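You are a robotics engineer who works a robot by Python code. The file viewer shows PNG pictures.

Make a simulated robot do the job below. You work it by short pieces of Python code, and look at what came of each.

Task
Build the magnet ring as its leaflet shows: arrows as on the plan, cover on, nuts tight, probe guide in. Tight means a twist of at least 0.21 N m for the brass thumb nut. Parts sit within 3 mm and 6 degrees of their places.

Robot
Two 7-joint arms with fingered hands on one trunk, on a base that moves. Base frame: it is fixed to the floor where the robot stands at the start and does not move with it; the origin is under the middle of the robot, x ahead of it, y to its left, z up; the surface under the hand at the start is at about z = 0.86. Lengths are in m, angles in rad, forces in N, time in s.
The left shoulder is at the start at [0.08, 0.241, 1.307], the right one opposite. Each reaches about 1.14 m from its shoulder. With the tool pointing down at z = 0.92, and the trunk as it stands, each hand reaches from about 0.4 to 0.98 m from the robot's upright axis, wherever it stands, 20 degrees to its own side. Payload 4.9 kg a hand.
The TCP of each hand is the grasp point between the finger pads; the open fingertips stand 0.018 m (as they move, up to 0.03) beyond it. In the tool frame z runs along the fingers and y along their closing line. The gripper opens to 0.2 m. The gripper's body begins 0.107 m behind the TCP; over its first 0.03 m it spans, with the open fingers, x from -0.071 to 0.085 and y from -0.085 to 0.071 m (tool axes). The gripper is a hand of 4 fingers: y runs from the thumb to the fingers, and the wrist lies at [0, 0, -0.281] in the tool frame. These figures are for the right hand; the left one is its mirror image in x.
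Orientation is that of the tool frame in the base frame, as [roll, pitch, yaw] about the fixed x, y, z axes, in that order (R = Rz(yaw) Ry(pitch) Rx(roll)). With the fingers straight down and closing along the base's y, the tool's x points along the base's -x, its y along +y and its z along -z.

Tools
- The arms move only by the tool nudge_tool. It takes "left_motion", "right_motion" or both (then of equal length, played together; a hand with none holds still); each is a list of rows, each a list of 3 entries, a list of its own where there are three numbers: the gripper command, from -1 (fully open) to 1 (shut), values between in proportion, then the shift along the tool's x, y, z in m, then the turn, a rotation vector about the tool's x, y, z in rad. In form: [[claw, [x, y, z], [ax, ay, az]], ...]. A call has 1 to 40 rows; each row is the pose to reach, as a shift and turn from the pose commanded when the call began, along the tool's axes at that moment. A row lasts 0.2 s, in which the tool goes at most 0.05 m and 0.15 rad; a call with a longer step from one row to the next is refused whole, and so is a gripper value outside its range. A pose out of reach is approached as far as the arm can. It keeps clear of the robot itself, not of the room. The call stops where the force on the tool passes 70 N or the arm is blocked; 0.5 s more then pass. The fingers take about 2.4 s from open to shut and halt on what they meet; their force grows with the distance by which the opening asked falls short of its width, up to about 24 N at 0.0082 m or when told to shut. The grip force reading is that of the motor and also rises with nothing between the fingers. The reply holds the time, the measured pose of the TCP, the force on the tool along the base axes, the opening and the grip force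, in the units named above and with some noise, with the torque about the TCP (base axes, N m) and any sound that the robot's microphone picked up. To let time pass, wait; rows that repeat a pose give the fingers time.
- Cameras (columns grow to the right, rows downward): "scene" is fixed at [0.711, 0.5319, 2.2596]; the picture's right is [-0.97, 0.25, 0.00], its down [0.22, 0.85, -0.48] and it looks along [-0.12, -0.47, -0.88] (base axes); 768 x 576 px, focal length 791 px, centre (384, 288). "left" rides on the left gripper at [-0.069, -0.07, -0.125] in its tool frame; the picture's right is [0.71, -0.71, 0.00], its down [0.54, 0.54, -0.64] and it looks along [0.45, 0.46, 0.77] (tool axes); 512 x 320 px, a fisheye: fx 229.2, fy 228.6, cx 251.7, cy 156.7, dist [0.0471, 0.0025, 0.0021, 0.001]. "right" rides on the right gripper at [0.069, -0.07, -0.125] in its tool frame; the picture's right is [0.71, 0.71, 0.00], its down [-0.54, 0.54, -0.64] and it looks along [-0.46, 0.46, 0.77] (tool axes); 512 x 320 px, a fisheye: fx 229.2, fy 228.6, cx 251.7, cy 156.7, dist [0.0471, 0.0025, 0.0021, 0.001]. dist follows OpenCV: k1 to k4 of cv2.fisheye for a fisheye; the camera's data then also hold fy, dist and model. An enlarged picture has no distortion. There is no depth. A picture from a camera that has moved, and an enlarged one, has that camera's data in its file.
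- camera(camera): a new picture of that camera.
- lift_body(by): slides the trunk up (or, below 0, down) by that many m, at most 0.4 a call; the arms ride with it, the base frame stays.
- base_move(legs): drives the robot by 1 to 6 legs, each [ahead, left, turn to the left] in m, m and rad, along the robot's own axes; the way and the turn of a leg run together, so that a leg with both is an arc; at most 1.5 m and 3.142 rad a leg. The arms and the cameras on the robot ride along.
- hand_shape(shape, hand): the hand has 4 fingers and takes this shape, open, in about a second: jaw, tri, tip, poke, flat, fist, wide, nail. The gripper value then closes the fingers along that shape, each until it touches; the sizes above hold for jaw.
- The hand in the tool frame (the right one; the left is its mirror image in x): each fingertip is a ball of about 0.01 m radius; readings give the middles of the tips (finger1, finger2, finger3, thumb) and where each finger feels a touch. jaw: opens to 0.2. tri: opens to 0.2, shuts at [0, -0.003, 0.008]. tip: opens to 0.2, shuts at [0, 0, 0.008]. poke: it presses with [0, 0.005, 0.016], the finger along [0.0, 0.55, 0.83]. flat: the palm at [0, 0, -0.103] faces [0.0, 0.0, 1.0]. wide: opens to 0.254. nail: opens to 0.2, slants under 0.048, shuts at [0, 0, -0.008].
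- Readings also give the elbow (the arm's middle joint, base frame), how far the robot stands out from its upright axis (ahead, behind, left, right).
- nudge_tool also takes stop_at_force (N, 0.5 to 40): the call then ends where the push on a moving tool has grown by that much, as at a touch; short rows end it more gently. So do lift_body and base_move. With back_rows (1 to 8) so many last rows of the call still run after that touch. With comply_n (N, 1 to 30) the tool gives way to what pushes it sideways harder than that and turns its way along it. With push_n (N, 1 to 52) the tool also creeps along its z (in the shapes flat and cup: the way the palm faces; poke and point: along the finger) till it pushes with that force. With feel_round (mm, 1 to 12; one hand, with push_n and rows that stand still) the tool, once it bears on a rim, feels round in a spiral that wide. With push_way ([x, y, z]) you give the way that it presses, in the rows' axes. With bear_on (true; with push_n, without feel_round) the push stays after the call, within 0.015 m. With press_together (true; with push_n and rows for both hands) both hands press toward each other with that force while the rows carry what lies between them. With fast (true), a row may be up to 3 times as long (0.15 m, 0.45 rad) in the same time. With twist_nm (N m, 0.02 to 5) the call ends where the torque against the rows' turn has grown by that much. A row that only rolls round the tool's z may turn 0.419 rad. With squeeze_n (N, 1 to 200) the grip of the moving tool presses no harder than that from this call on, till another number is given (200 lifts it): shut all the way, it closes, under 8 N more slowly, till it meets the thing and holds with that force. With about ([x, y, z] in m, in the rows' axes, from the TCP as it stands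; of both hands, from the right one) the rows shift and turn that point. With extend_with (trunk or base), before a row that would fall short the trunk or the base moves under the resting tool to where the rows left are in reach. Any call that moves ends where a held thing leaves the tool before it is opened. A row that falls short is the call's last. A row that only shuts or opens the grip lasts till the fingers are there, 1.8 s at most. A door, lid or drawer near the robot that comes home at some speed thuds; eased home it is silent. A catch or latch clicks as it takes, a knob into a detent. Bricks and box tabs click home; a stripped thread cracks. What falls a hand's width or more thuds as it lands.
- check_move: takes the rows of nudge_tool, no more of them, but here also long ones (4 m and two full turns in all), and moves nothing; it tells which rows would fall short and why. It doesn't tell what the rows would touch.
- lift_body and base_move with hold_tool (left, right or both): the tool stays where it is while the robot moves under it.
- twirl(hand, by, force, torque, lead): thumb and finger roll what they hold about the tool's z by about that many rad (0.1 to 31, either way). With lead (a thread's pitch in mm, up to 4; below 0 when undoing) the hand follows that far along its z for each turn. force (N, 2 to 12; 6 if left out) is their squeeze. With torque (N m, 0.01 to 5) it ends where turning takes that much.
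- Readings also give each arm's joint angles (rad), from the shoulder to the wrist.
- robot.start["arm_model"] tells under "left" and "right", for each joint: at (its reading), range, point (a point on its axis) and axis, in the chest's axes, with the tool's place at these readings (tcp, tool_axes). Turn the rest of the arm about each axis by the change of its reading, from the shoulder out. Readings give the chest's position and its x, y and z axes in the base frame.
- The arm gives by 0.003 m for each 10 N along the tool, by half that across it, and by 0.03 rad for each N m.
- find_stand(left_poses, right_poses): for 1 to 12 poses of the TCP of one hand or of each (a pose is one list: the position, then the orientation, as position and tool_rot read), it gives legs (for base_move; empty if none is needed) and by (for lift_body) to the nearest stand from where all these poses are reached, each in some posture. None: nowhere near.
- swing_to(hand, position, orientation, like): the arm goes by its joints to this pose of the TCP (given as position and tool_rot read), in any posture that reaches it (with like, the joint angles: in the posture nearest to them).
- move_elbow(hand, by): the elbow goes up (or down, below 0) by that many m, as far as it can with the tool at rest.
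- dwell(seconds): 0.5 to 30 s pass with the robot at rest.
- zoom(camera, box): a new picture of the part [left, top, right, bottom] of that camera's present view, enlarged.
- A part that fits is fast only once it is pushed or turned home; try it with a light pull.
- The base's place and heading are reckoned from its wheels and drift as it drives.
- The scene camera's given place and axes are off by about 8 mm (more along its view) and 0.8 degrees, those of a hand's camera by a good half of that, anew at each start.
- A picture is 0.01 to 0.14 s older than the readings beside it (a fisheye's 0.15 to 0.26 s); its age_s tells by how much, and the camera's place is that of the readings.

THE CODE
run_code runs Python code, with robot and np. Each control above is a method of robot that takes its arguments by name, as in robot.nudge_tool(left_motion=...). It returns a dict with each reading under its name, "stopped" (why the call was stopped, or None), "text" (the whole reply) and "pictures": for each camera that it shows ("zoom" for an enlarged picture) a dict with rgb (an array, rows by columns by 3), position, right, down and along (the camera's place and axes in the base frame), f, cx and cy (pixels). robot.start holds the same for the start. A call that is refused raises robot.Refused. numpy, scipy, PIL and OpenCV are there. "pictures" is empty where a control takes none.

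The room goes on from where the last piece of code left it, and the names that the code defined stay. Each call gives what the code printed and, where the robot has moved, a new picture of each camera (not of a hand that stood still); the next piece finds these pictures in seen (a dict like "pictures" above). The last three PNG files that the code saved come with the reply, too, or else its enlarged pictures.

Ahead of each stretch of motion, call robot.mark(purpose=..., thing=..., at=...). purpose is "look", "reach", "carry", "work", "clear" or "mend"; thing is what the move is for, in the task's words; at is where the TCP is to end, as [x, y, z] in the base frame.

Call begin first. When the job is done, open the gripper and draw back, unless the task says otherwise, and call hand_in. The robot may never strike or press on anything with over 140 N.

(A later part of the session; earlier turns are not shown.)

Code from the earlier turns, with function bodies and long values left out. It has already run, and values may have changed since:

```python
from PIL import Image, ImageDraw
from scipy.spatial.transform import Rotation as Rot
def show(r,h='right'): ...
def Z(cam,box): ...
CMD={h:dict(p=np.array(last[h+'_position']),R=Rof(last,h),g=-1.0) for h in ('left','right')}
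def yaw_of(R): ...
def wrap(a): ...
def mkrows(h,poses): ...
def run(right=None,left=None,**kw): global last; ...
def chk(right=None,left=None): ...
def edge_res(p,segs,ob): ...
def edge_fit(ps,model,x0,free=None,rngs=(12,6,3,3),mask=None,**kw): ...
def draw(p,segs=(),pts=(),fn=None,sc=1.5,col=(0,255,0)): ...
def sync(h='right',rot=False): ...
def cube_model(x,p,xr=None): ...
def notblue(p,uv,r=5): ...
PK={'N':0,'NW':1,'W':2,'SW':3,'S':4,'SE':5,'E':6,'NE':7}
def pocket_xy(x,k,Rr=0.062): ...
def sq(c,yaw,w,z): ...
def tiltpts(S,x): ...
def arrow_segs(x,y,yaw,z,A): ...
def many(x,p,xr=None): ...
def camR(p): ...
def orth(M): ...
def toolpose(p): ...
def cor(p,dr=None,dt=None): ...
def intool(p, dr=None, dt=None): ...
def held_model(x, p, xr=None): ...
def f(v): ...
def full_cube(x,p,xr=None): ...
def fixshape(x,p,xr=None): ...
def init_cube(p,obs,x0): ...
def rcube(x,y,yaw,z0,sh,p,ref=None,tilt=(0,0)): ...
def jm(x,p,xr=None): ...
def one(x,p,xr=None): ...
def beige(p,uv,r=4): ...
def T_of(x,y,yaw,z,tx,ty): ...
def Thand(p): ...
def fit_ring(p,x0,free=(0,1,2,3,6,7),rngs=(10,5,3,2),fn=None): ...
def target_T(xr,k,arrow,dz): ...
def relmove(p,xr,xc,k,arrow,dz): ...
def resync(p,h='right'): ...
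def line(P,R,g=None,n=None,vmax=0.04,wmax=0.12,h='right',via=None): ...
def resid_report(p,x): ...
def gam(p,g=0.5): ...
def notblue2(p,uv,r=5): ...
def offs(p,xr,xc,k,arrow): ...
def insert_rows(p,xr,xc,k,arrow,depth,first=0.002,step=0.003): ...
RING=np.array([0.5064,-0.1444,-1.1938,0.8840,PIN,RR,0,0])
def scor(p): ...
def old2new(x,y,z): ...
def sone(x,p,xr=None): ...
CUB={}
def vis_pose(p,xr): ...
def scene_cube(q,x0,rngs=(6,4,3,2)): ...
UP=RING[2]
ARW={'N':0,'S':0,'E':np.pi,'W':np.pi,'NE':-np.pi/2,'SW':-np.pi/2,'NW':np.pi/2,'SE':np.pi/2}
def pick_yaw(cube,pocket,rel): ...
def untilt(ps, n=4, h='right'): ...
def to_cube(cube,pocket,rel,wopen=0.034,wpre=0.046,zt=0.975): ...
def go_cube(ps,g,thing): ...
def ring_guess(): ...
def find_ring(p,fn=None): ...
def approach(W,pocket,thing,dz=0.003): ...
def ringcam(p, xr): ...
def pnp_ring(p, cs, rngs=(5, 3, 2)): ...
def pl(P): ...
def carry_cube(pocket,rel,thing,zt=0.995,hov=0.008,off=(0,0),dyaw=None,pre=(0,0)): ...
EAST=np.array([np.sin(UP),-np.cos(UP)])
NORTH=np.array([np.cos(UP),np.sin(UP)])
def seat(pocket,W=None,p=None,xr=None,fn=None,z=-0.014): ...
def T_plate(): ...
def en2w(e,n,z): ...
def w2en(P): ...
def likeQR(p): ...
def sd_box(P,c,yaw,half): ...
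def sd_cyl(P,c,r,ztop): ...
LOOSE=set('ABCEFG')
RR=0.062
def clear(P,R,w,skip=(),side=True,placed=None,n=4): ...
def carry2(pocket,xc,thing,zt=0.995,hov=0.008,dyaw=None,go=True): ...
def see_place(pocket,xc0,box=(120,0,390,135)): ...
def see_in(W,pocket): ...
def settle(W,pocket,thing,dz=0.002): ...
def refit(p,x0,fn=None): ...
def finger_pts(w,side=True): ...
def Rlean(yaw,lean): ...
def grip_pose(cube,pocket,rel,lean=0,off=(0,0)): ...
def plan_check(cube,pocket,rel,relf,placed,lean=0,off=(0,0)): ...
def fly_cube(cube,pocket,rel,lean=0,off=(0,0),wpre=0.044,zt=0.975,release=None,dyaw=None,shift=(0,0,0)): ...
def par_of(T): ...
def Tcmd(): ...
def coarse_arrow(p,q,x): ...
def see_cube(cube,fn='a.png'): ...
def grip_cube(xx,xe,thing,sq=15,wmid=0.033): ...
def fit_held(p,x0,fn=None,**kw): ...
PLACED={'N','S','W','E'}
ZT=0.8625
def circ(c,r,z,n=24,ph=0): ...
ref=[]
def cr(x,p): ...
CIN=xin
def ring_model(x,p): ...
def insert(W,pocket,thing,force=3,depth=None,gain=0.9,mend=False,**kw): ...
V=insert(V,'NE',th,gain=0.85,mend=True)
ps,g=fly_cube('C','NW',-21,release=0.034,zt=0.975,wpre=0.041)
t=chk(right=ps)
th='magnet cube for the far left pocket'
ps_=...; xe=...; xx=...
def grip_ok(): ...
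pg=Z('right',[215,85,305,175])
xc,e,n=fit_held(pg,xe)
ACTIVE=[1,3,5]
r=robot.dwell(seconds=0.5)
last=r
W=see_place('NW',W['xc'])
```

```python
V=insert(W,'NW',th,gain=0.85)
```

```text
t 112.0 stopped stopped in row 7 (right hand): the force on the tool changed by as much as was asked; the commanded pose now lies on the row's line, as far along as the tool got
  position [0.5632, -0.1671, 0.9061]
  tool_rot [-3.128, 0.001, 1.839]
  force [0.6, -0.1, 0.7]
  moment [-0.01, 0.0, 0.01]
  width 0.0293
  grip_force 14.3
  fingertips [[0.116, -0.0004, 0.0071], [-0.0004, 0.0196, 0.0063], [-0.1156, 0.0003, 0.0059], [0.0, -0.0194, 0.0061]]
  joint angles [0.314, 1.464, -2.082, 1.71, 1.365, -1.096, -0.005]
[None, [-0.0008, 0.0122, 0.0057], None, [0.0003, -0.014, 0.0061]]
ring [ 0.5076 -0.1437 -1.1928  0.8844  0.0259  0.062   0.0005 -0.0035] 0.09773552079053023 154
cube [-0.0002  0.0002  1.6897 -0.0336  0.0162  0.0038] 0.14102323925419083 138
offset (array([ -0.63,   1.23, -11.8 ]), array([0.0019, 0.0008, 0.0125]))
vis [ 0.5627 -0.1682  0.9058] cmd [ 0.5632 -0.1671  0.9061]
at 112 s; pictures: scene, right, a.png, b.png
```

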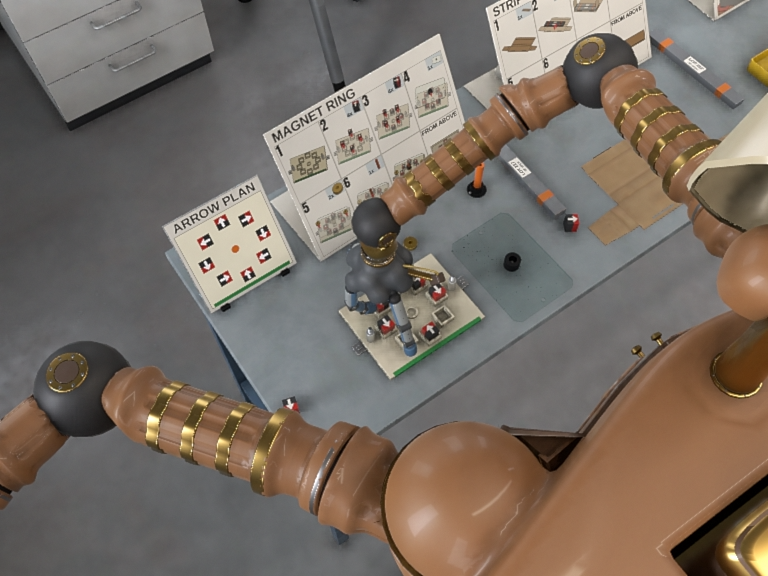

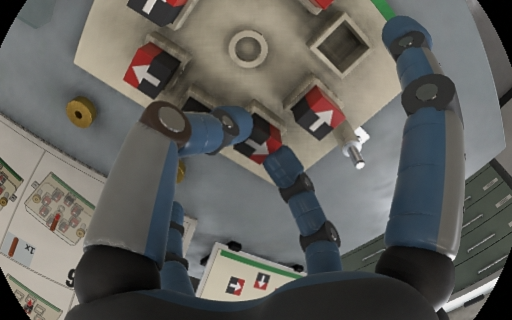

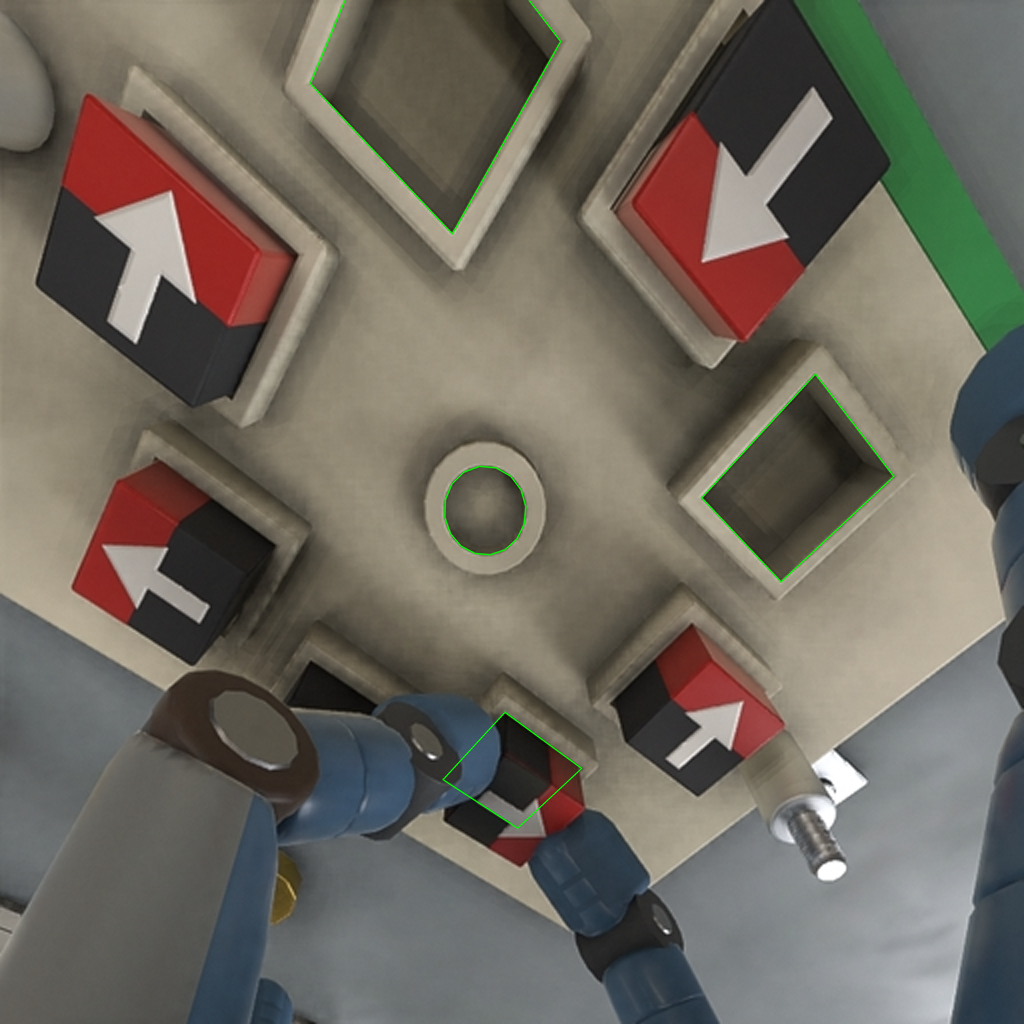

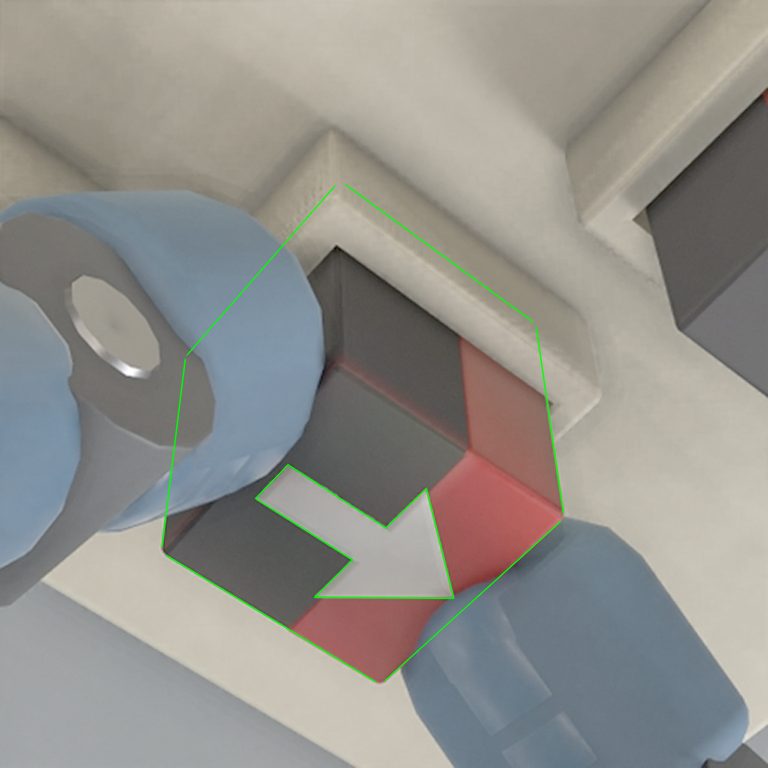

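```python
Vlast=V
def pline(x,a,b):
    Rz=Rot.from_euler('z',x[2]).as_matrix();c=np.array([x[0],x[1],x[3]])
    return (c+Rz@[a[1],-a[0],a[2]],c+Rz@[b[1],-b[0],b[2]])   # (east,north,up)
def plate_segs(x,PP):
    gy,gz,he,hn,pz=PP
    S=[pline(x,(e,gy,gz),(e+0.035,gy,gz)) for e in np.arange(-0.105,0.1,0.035)]
    for s in (-1,1): S+=[pline(x,(s*he,n,pz),(s*he,n+0.03,pz)) for n in (-0.078,-0.048,0.02,0.05)]
    S+=[pline(x,(e,hn,pz),(e+0.035,hn,pz)) for e in np.arange(-0.105,0.1,0.035)]
    return np.array(S)
def plain(p,uv,r=4):
    a=p['rgb'][max(0,int(uv[1])-r):int(uv[1])+r+1,max(0,int(uv[0])-r):int(uv[0])+r+1].reshape(-1,3).astype(float)
    be=(a[:,0]>a[:,2]*1.08)&(a[:,0]<a[:,1]*1.25)&(a.sum(1)>200)
    return be.mean()>0.2 and np.mean(a[:,2]>1.35*a[:,0]+6)<0.02 and np.mean(a[:,0]>1.6*a[:,1])<0.02 and np.mean(a.sum(1)<120)<0.02
ref2=ref+[ringcam(V['plate'],V['xr']),ringcam(W['plate'],W['xr'])]
pb_=Z('right',[290,0,400,100]);ref2.append(ringcam(pb_,V['xr']))
PP,e,n=edge_fit(ref2,lambda v,p:plate_segs(RING,v),[-0.079,-0.012,0.114,0.089,-0.013],rngs=(10,6,3,2),mask=plain,step=5);print(PP,e,n)
draw(ref2[2],plate_segs(RING,PP),fn='c.png')
def ring_model(x,p):
    S=[]
    for k in ACTIVE: S+=sq(pocket_xy(x,k,x[5]),x[2],x[4],x[3])
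    return tiltpts(np.r_[np.array(S).reshape(-1,2,3),circ(x[:2],CIN[0],x[3]+CIN[1],n=16),plate_segs(x,PP)],x)
def fit_ring(p,x0,free=(0,1,2,3,6,7),rngs=(10,5,3,2),fn=None):
    q=cor(p);x,e,n=edge_fit(q,ring_model,x0,free=free,rngs=rngs,mask=lambda p,uv:beige(p,uv) or plain(p,uv),step=4)
    if fn: draw(q,ring_model(x,q),fn=fn,sc=2)
    return x,e,n
print(find_ring(V['plate']),V['xr'])
CMD['right']['p'],CMD['right']['R']=V['vis'];PLACED.add('NW');JUST='NW'
plan_check('A','SE',-75,-82,PLACED,off=(0.003,0))
```

```text
[-0.0821 -0.0145  0.1143  0.0894 -0.0143] 0.1923283861418976 531
(array([ 0.5077, -0.1437, -1.1927,  0.8844,  0.0259,  0.062 , -0.0006,
       -0.003 ]), 0.07003267485597504, 257) [ 0.5076 -0.1437 -1.1928  0.8844  0.0259  0.062   0.0005 -0.0035]
A SE -75 pick rel -2 open [(17.9, 'f2', 'table'), (17.9, 'thumb', 'table')] shut [(17.9, 'f2', 'table'), (17.9, 'thumb', 'table')]
     place [(1.6, 'f2', 'E'), (18.7, 'thumb', 'S'), (23.7, 'f2', 'S')] opened [(0.7, 'f2', 'E'), (19.4, 'thumb', 'S')]
at 112 s; pictures: c.png
```

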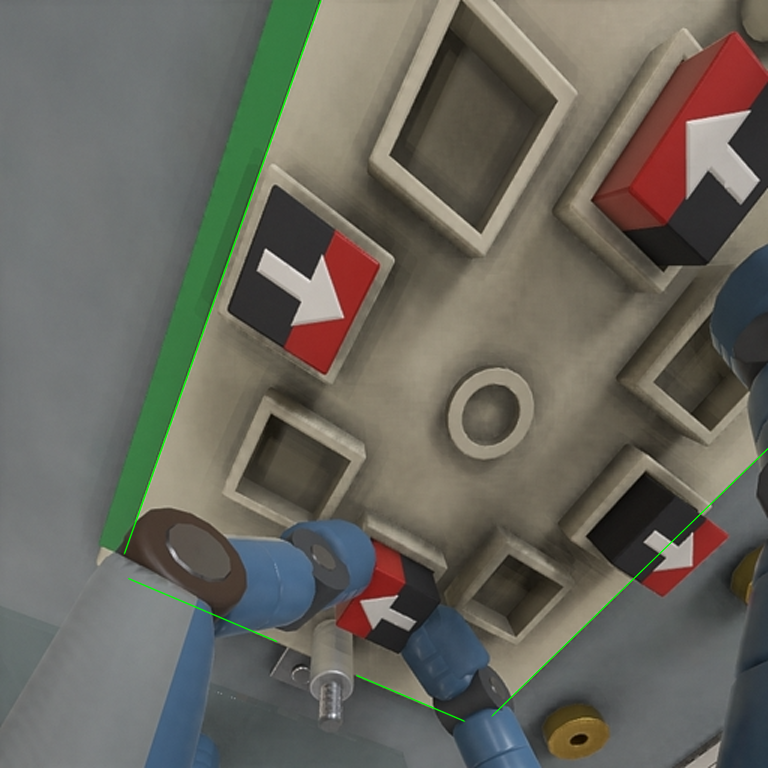

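```python
def seat2(pocket,cams,z=-0.013):
    c=pocket_xy(RING,PK[pocket],RR);x0=np.array([c[0],c[1],UP+ARW[pocket],RING[3]+z,0,0])
    def am(x,p): return one(x,p)[-7:]
    x,e,n=edge_fit([gam(q) for q in cams],am,x0,free=[0,1,2,3],rngs=(8,5,3,2),step=2);d=x[:2]-c
    print(pocket,'east,north mm',(np.array([d@EAST,d@NORTH])*1000).round(1),'bottom below rim',round((RING[3]-x[3])*1000,1),'yaw deg',round(np.degrees(wrap(x[2]-x0[2])),1),round(e,2),n);return x
cs=[ringcam(V['plate'],V['xr']),scor(ps_)]
for k in ('S','W','E','NE'): seat2(k,cs)
seat2('N',[ref[2],scor(ps_)])
```

```text
S east,north mm [-0.4  0.6] bottom below rim 13.3 yaw deg 0.1 0.18 207
W east,north mm [-0.2 -0.5] bottom below rim 13.3 yaw deg 0.9 0.29 132
E east,north mm [-0.1 -0. ] bottom below rim 12.0 yaw deg -0.1 0.16 187
NE east,north mm [ 0.2 -0.4] bottom below rim 13.0 yaw deg -1.5 0.25 148
N east,north mm [0.4 0.5] bottom below rim 13.2 yaw deg -0.0 0.31 128
at 112 s; pictures: none, as the robot has not moved
```

```python
sh=np.r_[-EAST*0.0015-NORTH*0.0005,0.001]
ps,g=fly_cube('A','SE',-75,off=(0.003,0),release=0.034,zt=0.975,wpre=0.042,shift=sh);ps.append(ps[-1])
t=chk(right=ps);print(t)
th='magnet cube for the near right pocket'
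def see_cube(cube,fn='a.png'):
    p=Z('right',[215,85,305,175]);x=CUB[cube];xe=par_of(np.linalg.inv(Tcmd())@T_of(x[0],x[1],x[2],ZT,0,0))
    q=gam(intool(p));x0=coarse_arrow(p,q,xe)
    def am(x,p): return one(x,p)[-7:]
    x0,e,n=edge_fit(q,am,x0,free=[0,1,2,3],rngs=(8,4,3),mask=notblue2,step=3)
    xx,e,n=edge_fit(q,one,x0,free=[0,1,2,3],rngs=(10,5,3),mask=notblue2,step=3,trim=0.05,thr=2.5)
    draw(q,one(xx,q),fn=fn);print('expected',xe,'seen',xx,e,n);return xx,xe
if t.startswith('every'):
    robot.mark(purpose='reach',thing=th,at=g.tolist())
    r=run(right=ps);show(r);JUST=None
    xx,xe=see_cube('A')
```

```text
rows 16 least clearance (0.2, 'thumb', 'N')
every row is in reach
right fingertips at the last pose, as now bent (base frame): [[0.736, 0.108, 0.891], [0.792, 0.005, 0.892], [0.813, -0.11, 0.892], [0.756, -0.008, 0.892]]
t 115.7 stopped None
  position [0.7744, -0.0025, 0.8964]
  tool_rot [3.139, 0.004, 1.909]
  force [0.8, 0.5, 0.2]
  moment [0.03, 0.0, -0.02]
  width 0.0426
  grip_force 0.2
  fingertips [[0.146, -0.0005, -0.0136], [-0.0005, 0.0312, 0.0078], [-0.1453, -0.0004, -0.013], [0.0001, -0.0313, 0.0077]]
  joint angles [-0.204, 1.368, -1.96, 1.386, 1.421, -1.154, 0.113]
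expected [ 0.0029 -0.0008  2.8798 -0.0349  0.      0.    ] seen [ 0.0014 -0.0024  2.8815 -0.034   0.      0.    ] 0.10005663229077859 383
at 116 s; pictures: scene, right, a.png
```

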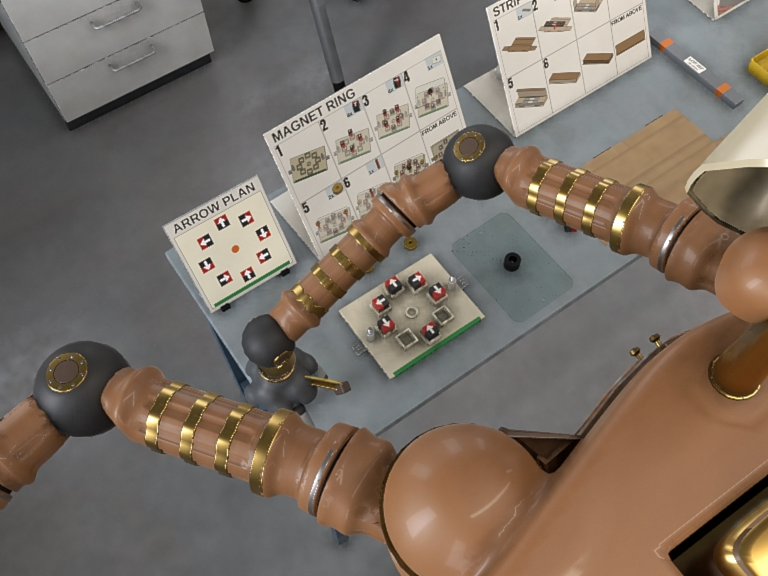

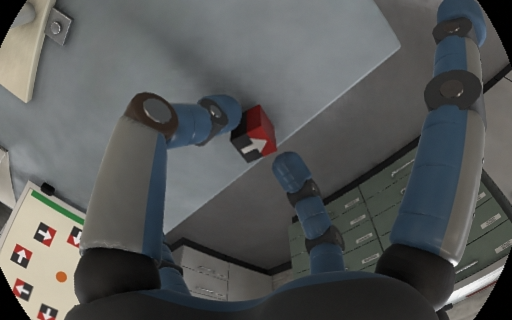

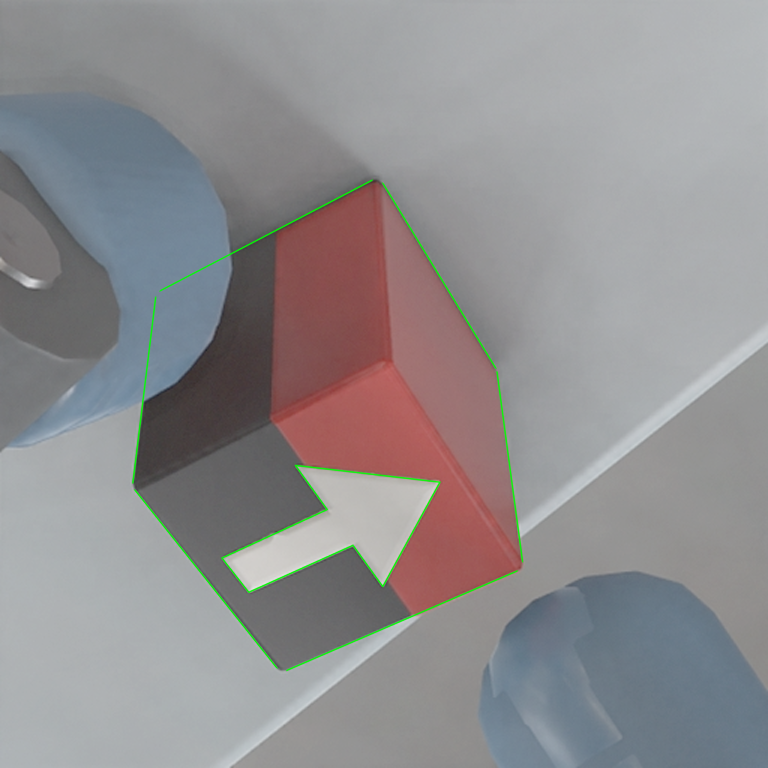

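```python
def carry3(pocket,xc,thing,**kw):
    ps=carry2(pocket,xc,thing,go=False,**kw);ps+=[ps[-1]]*2
    robot.mark(purpose='carry',thing=thing,at=(ps[-1][0]-[0,0,0.018]).tolist())
    r=run(right=ps);show(r);print(r.get('right_touch'));return r
xg=xe+(xx-xe)*[0.7,0.7,1,1,1,1]
grip_cube(xg,xe,th,sq=14)
pg=Z('right',[215,85,305,175]);xc,e,n=fit_held(pg,xe);print(xc,e,n)
ACTIVE=[3,5]
if grip_ok() and n>150:
    LOOSE.discard('A');carry3('SE',xc,th,hov=0.005)
    W=see_place('SE',xc,box=(150,0,420,160))
```

```text
grip 118.0 None 0.0318 14.5 [-0.1, -0.1, -0.3] [None, [0.0021, 0.0108, 0.0052], None, [-0.0013, -0.0145, 0.0064]] [[0.1239, 0.0011, 0.0032], [0.0014, 0.0183, 0.0055], [-0.1265, 0.0001, 0.0022], [-0.0004, -0.0213, 0.0061]]
[ 0.0021 -0.002   2.985  -0.0345  0.009   0.018 ] 0.13573687544186275 320
place rel -81.0 clear [(1.2, 'f2', 'E'), (19.2, 'thumb', 'S'), (24.8, 'f2', 'NE'), (24.8, 'f2', 'S')] opened [(0.7, 'f2', 'E'), (20.0, 'thumb', 'S')]
rows 19 least (8.2, 'f2', 'E')
t 122.3 stopped None
  position [0.4518, -0.1213, 0.9233]
  tool_rot [-3.13, 0.019, 0.535]
  force [0.6, 0.4, -0.6]
  moment [-0.03, -0.01, 0.06]
  width 0.0318
  grip_force 14.1
  fingertips [[0.1165, -0.0004, 0.0073], [0.0, 0.0187, 0.0048], [-0.1281, 0.0002, 0.0008], [-0.0004, -0.0213, 0.0061]]
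  joint angles [0.559, 1.454, -2.108, 2.033, 1.204, -1.175, 1.407]
[None, [0.001, 0.011, 0.0046], None, [-0.0004, -0.0134, 0.0055]]
ring [ 0.5069 -0.1445 -1.1928  0.8838  0.0259  0.062  -0.0031  0.0027] 0.07742350734893462 236
cube [ 0.0026 -0.0015  2.9658 -0.0349  0.0223  0.0282] 0.13747792311064078 319
offset (array([-0.99,  0.64,  5.22]), array([-0.007 , -0.0137, -0.0172]))
at 122 s; pictures: scene, right, a.png, b.png
```

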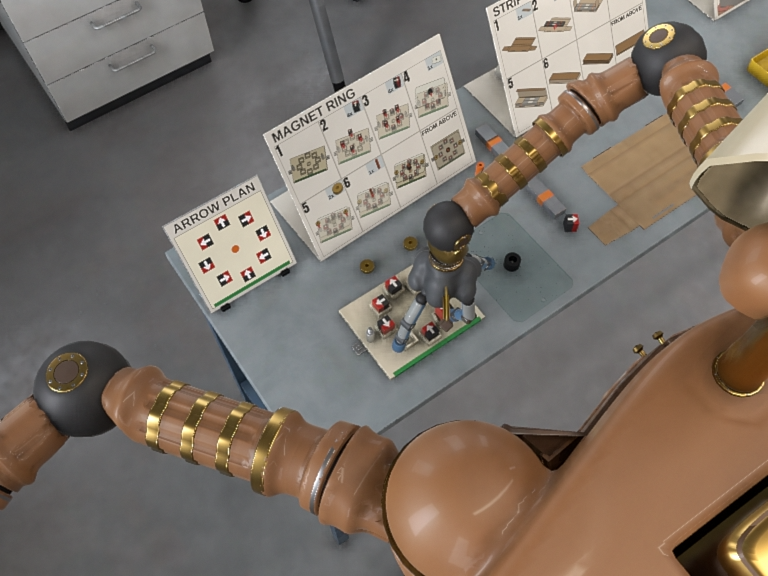

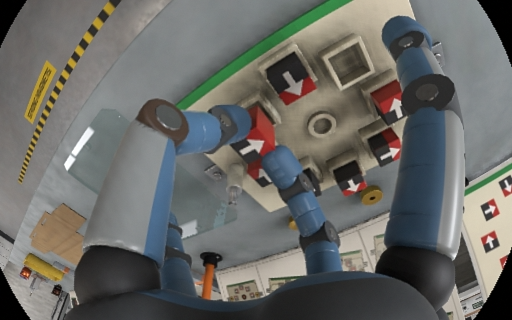

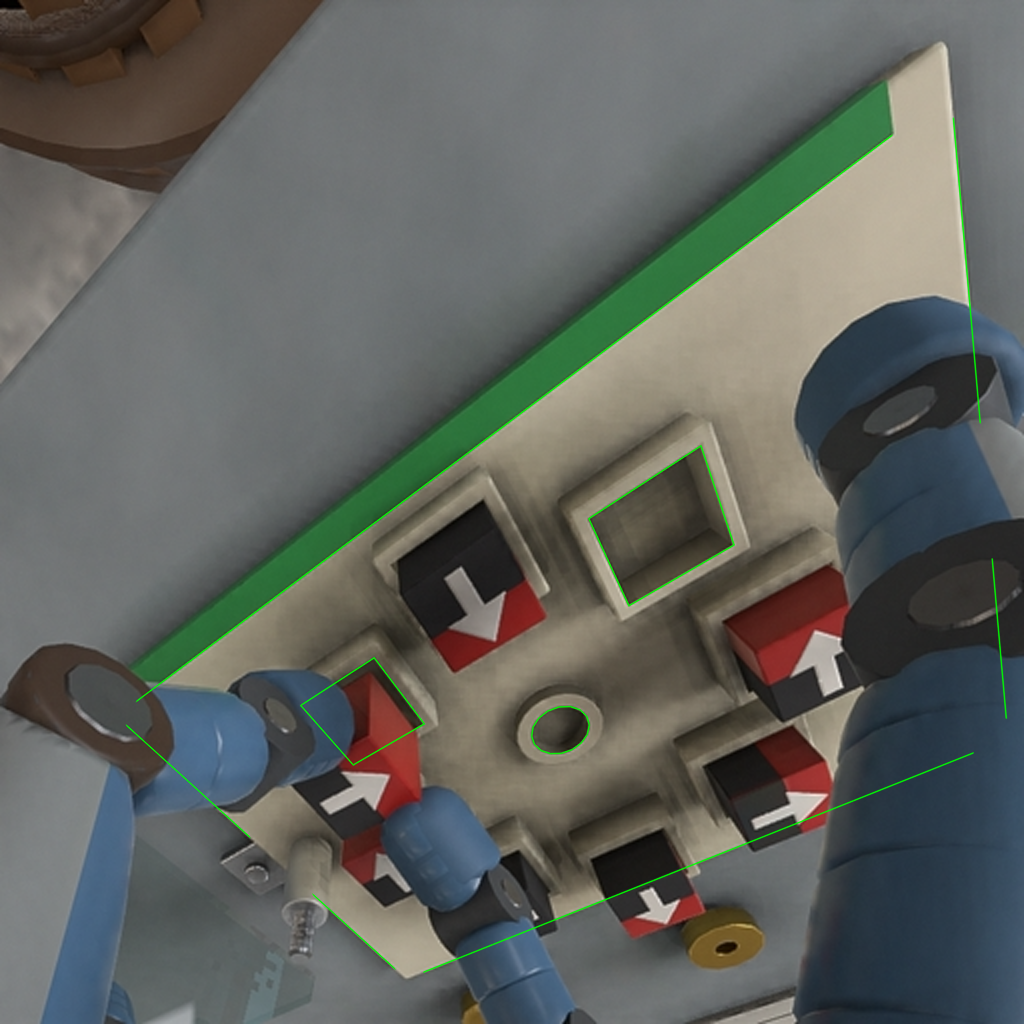

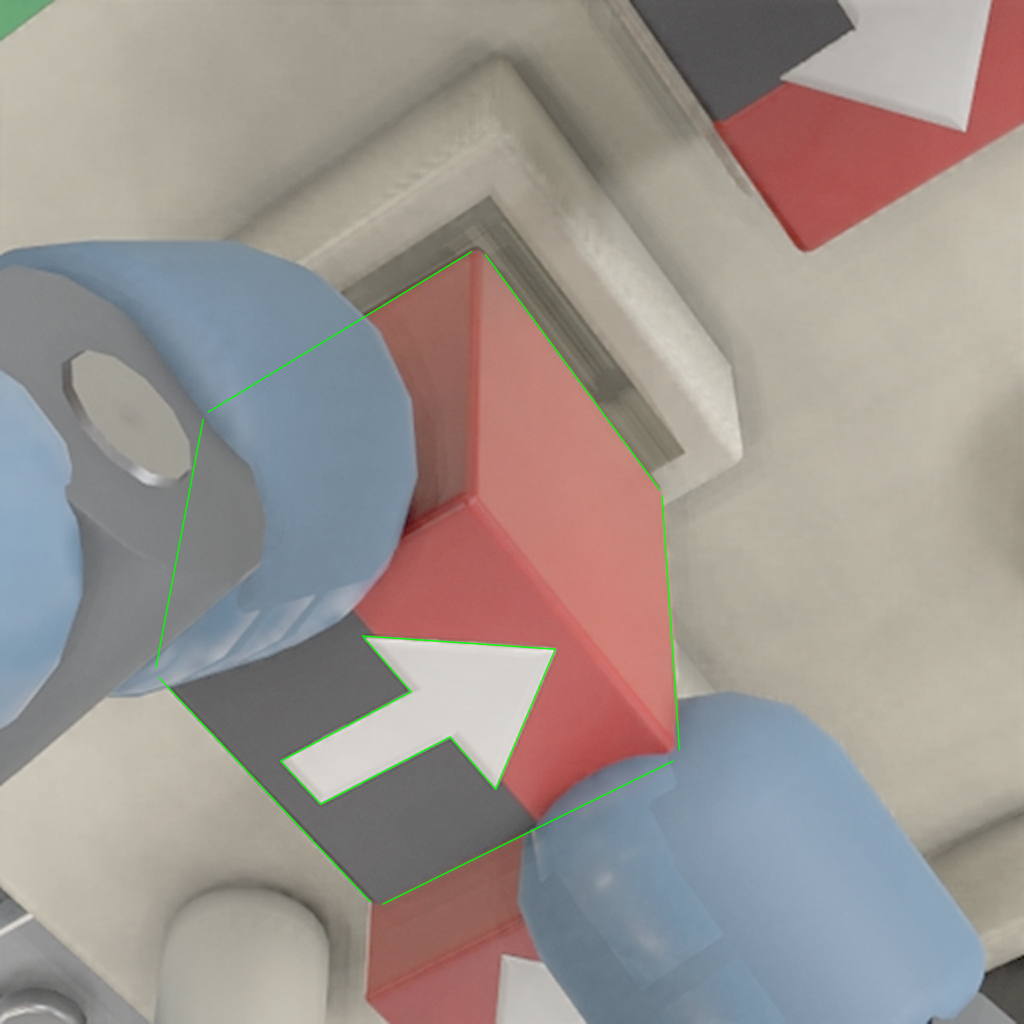

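```python
V=insert(W,'SE',th,gain=0.6,depth=0.015)
```

```text
t 124.5 stopped stopped in row 8 (right hand): the force on the tool changed by as much as was asked; the commanded pose now lies on the row's line, as far along as the tool got
  position [0.4551, -0.1201, 0.9065]
  tool_rot [-3.122, 0.026, 0.553]
  force [-0.1, 1.1, 0.4]
  moment [0.0, -0.01, 0.02]
  width 0.0291
  grip_force 14.0
  fingertips [[0.1165, -0.0004, 0.0073], [-0.0001, 0.0181, 0.0058], [-0.1281, 0.0002, 0.0008], [-0.0004, -0.0213, 0.0061]]
  joint angles [0.545, 1.429, -2.122, 2.0, 1.192, -1.171, 1.382]
[None, [0.0013, 0.0105, 0.0052], None, [-0.0013, -0.0156, 0.0067]]
ring [ 0.5069 -0.1451 -1.1939  0.8831  0.0259  0.062  -0.0059  0.0035] 0.05848050076411977 207
cube [ 0.0021 -0.002   2.9849 -0.0349  0.0223  0.0282] 0.15123186422977256 137
offset (array([  0.47,   0.63, -10.93]), array([ 0.0001, -0.0084,  0.0199]))
vis [ 0.4536 -0.1199  0.9079] cmd [ 0.4551 -0.1201  0.9065]
at 124 s; pictures: scene, right, a.png, b.png
```

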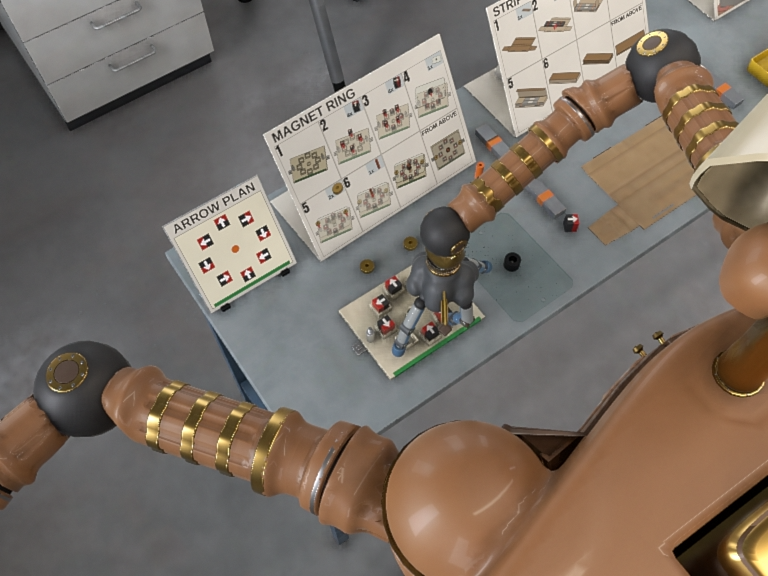

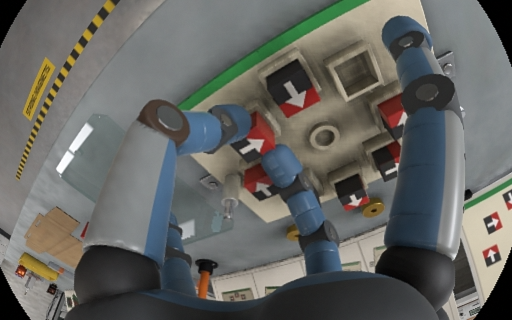

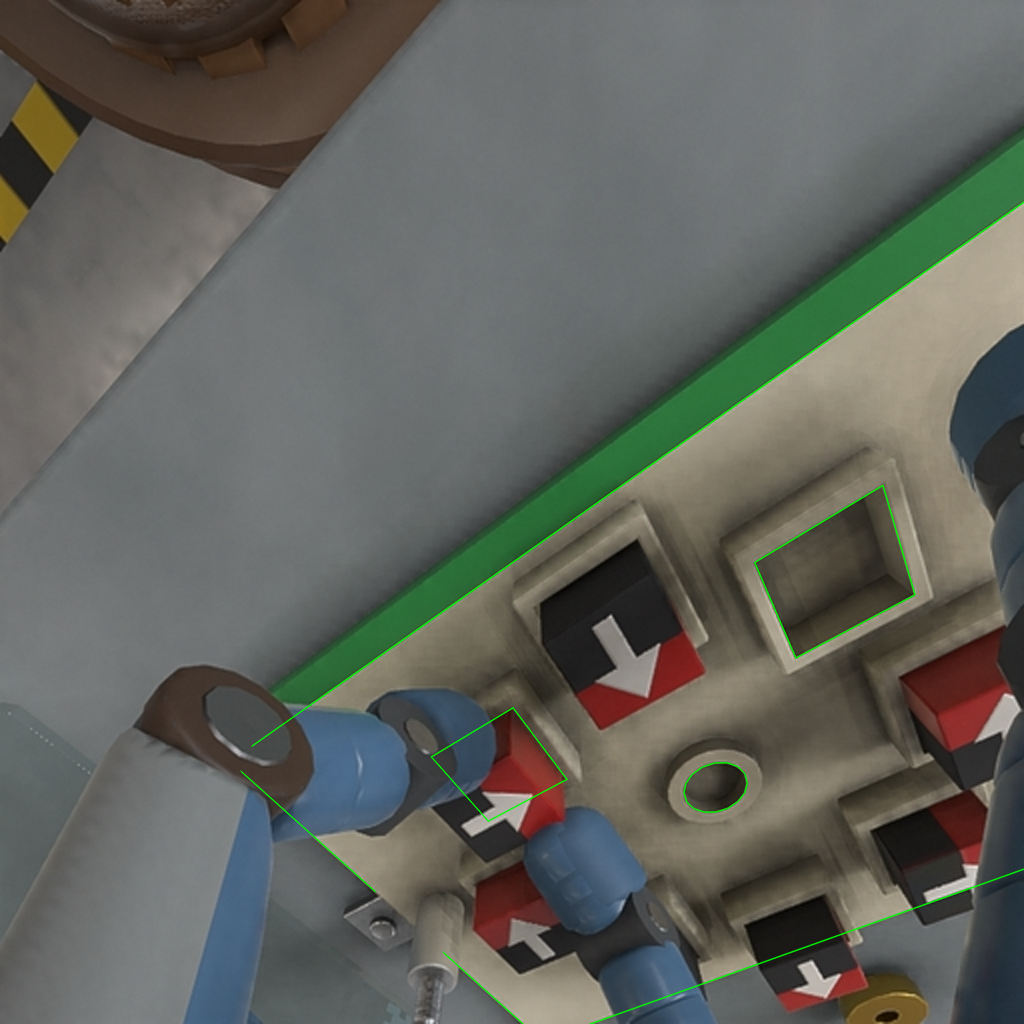

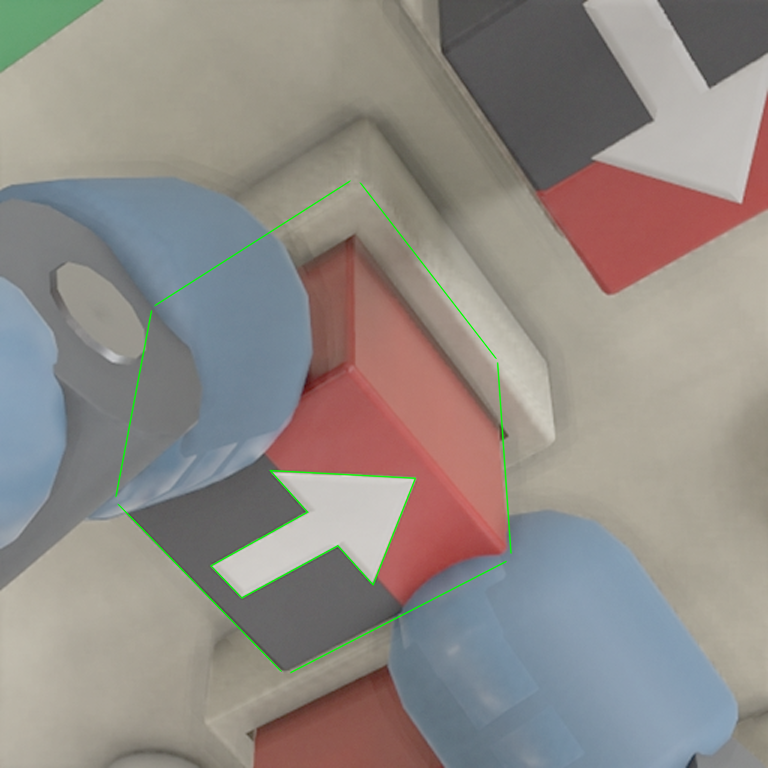

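```python
CMD['right']['p'],CMD['right']['R']=V['vis'];PLACED.add('SE');JUST='SE';GD=0.004
for lean in (0,-0.04,-0.06): plan_check('G','SW',14,8,PLACED,lean=lean,off=(0,0.002))
sh=np.r_[-NORTH*0.002-EAST*0.0005,0.001]
ps,g=fly_cube('G','SW',14,lean=-0.045,off=(0,0.002),release=0.034,zt=0.975,wpre=0.042,shift=sh);ps+=[ps[-1]]*2
t=chk(right=ps);print(t)
th='magnet cube for the near left pocket'
if t.startswith('every'):
    robot.mark(purpose='reach',thing=th,at=g.tolist())
    r=run(right=ps);show(r);JUST=None
    xx,xe=see_cube('G')
    ps_=Z('scene',[345,255,495,368]);Image.fromarray(ps_['rgb']).save('b.png')
```

```text
G SW 14 pick rel -18 open [(14.6, 'f2', 'bar'), (17.4, 'f2', 'table')] shut [(8.7, 'f3', 'bar'), (14.4, 'f2', 'bar')]
     place [(1.5, 'thumb', 'S'), (2.1, 'f3', 'NW'), (19.7, 'f2', 'W')] opened [(-0.1, 'thumb', 'S'), (20.4, 'f2', 'W')]
G SW 14 pick rel -18 open [(14.6, 'f2', 'bar'), (17.4, 'f2', 'table')] shut [(10.9, 'f3', 'bar'), (13.3, 'f1', 'table')]
     place [(1.2, 'thumb', 'S'), (3.3, 'f3', 'NW'), (19.7, 'f2', 'W')] opened [(-0.3, 'thumb', 'S'), (20.4, 'f2', 'W')]
G SW 14 pick rel -18 open [(14.6, 'f2', 'bar'), (17.4, 'f2', 'table')] shut [(11.0, 'f1', 'table'), (12.2, 'f3', 'bar')]
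     place [(1.1, 'thumb', 'S'), (4.0, 'f3', 'NW'), (19.7, 'f2', 'W')] opened [(-0.4, 'thumb', 'S'), (20.4, 'f2', 'W')]
rows 18 least clearance (3.9, 'f2', 'E')
every row is in reach
right fingertips at the last pose, as now bent (base frame): [[0.125, -0.152, 0.885], [0.15, -0.267, 0.892], [0.139, -0.395, 0.904], [0.111, -0.269, 0.892]]
t 128.6 stopped None
  position [0.1312, -0.2663, 0.8995]
  tool_rot [-3.134, 0.05, 1.631]
  force [-0.4, 0.0, -0.3]
  moment [0.0, -0.01, 0.0]
  width 0.0421
  grip_force 0.0
  fingertips [[0.1457, 0.0003, -0.0126], [0.0003, 0.0295, 0.0078], [-0.1458, 0.0004, -0.0131], [0.0005, -0.0316, 0.0081]]
  joint angles [1.199, 1.571, -2.255, 1.963, 1.203, -0.932, -0.372]
expected [-0.0032  0.0005 -1.8151 -0.0343  0.      0.045 ] seen [-0.0006 -0.0011 -1.8285 -0.0373  0.      0.045 ] 0.3850540147235002 380
at 129 s; pictures: scene, right, a.png, b.png
```

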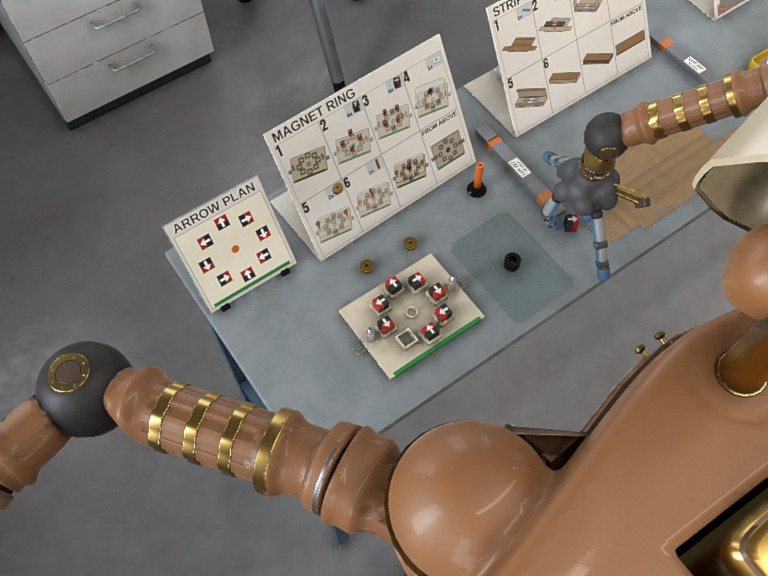

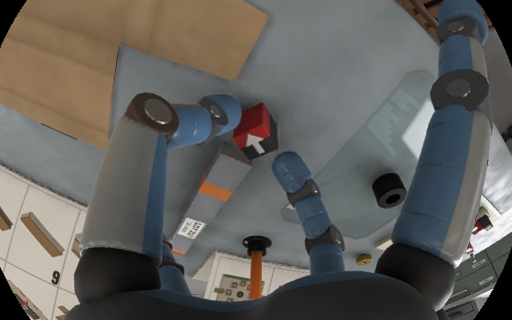

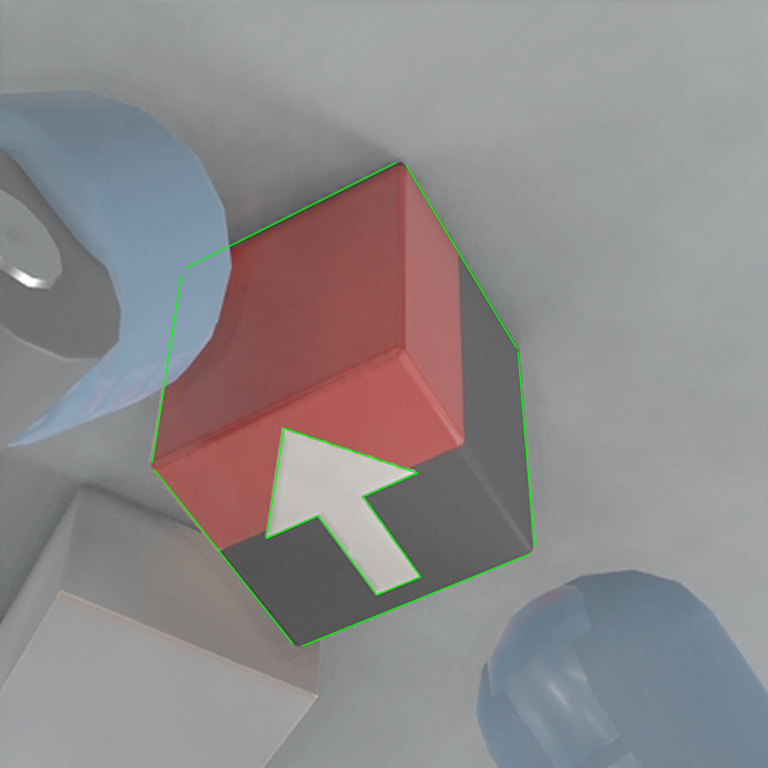

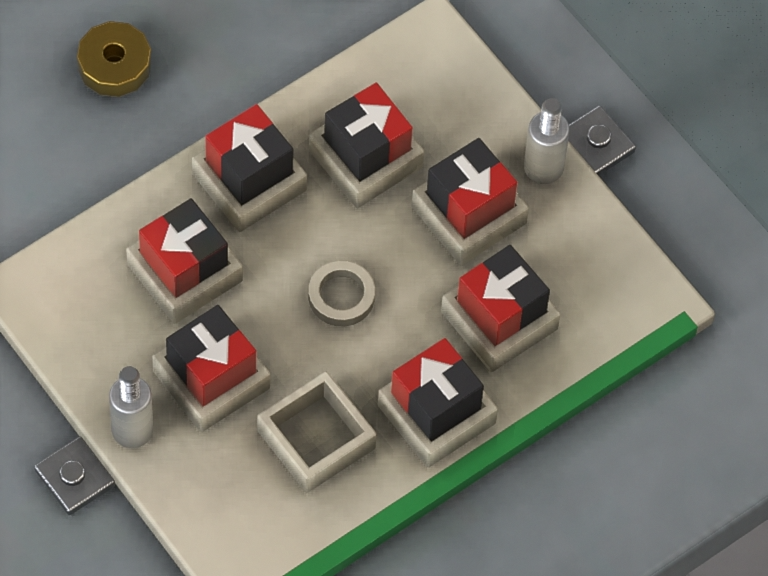

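```python
KC1=Z('right',[355,155,425,225]);KP1=Z('right',[222,225,292,305])
xg=xe+(xx-xe)*[0.8,0.8,1,1,1,1]
grip_cube(xg,xe,th,sq=14)
pg=Z('right',[215,85,305,175]);xc,e,n=fit_held(pg,xe);print(xc,e,n)
ACTIVE=[3]
if grip_ok() and n>150:
    LOOSE.discard('G');carry3('SW',xc,th,hov=0.005,zt=1.0)
    W=see_place('SW',xc,box=(130,0,400,170))
    Image.fromarray(KC1['rgb']).save('c.png')
```

```text
grip 131.0 None 0.0238 14.1 [-0.4, -0.6, 0.7] [None, [0.0017, 0.013, 0.0077], None, [-0.0011, -0.012, 0.0067]] [[0.1292, -0.0008, -0.0015], [0.0008, 0.0186, 0.0068], [-0.1297, 0.0005, -0.0004], [0.0004, -0.02, 0.0074]]
[-0.0039  0.0004 -1.7172 -0.0327  0.018   0.044 ] 0.18736592144969544 317
place rel 8.4 clear [(1.9, 'thumb', 'S'), (3.7, 'f3', 'NW'), (19.2, 'f2', 'W'), (20.8, 'f1', 'table')] opened [(0.5, 'thumb', 'S'), (19.9, 'f2', 'W')]
rows 22 least (8.5, 'thumb', 'S')
t 135.9 stopped None
  position [0.5336, -0.0896, 0.9202]
  tool_rot [-3.121, 0.049, 2.093]
  force [-0.3, 0.3, -0.7]
  moment [0.01, 0.03, -0.01]
  width 0.0238
  grip_force 14.5
  fingertips [[0.1152, 0.0002, 0.0069], [0.0001, 0.0199, 0.0074], [-0.1159, -0.0009, 0.0062], [0.0004, -0.02, 0.0074]]
  joint angles [0.365, 1.426, -2.082, 1.965, 1.157, -1.187, 0.0]
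[None, [0.0009, 0.0131, 0.0075], None, [-0.0017, -0.0134, 0.0064]]
ring [ 0.5079 -0.1434 -1.193   0.8836  0.0259  0.062   0.0013 -0.0059] 0.060581945123780484 176
cube [-0.0035 -0.0008 -1.7398 -0.0315 -0.0055  0.032 ] 0.369110804652861 314
offset (array([0.9 , 1.53, 4.51]), array([ 0.0175, -0.0292, -0.0254]))
at 136 s; pictures: scene, right, a.png, b.png, c.png
```

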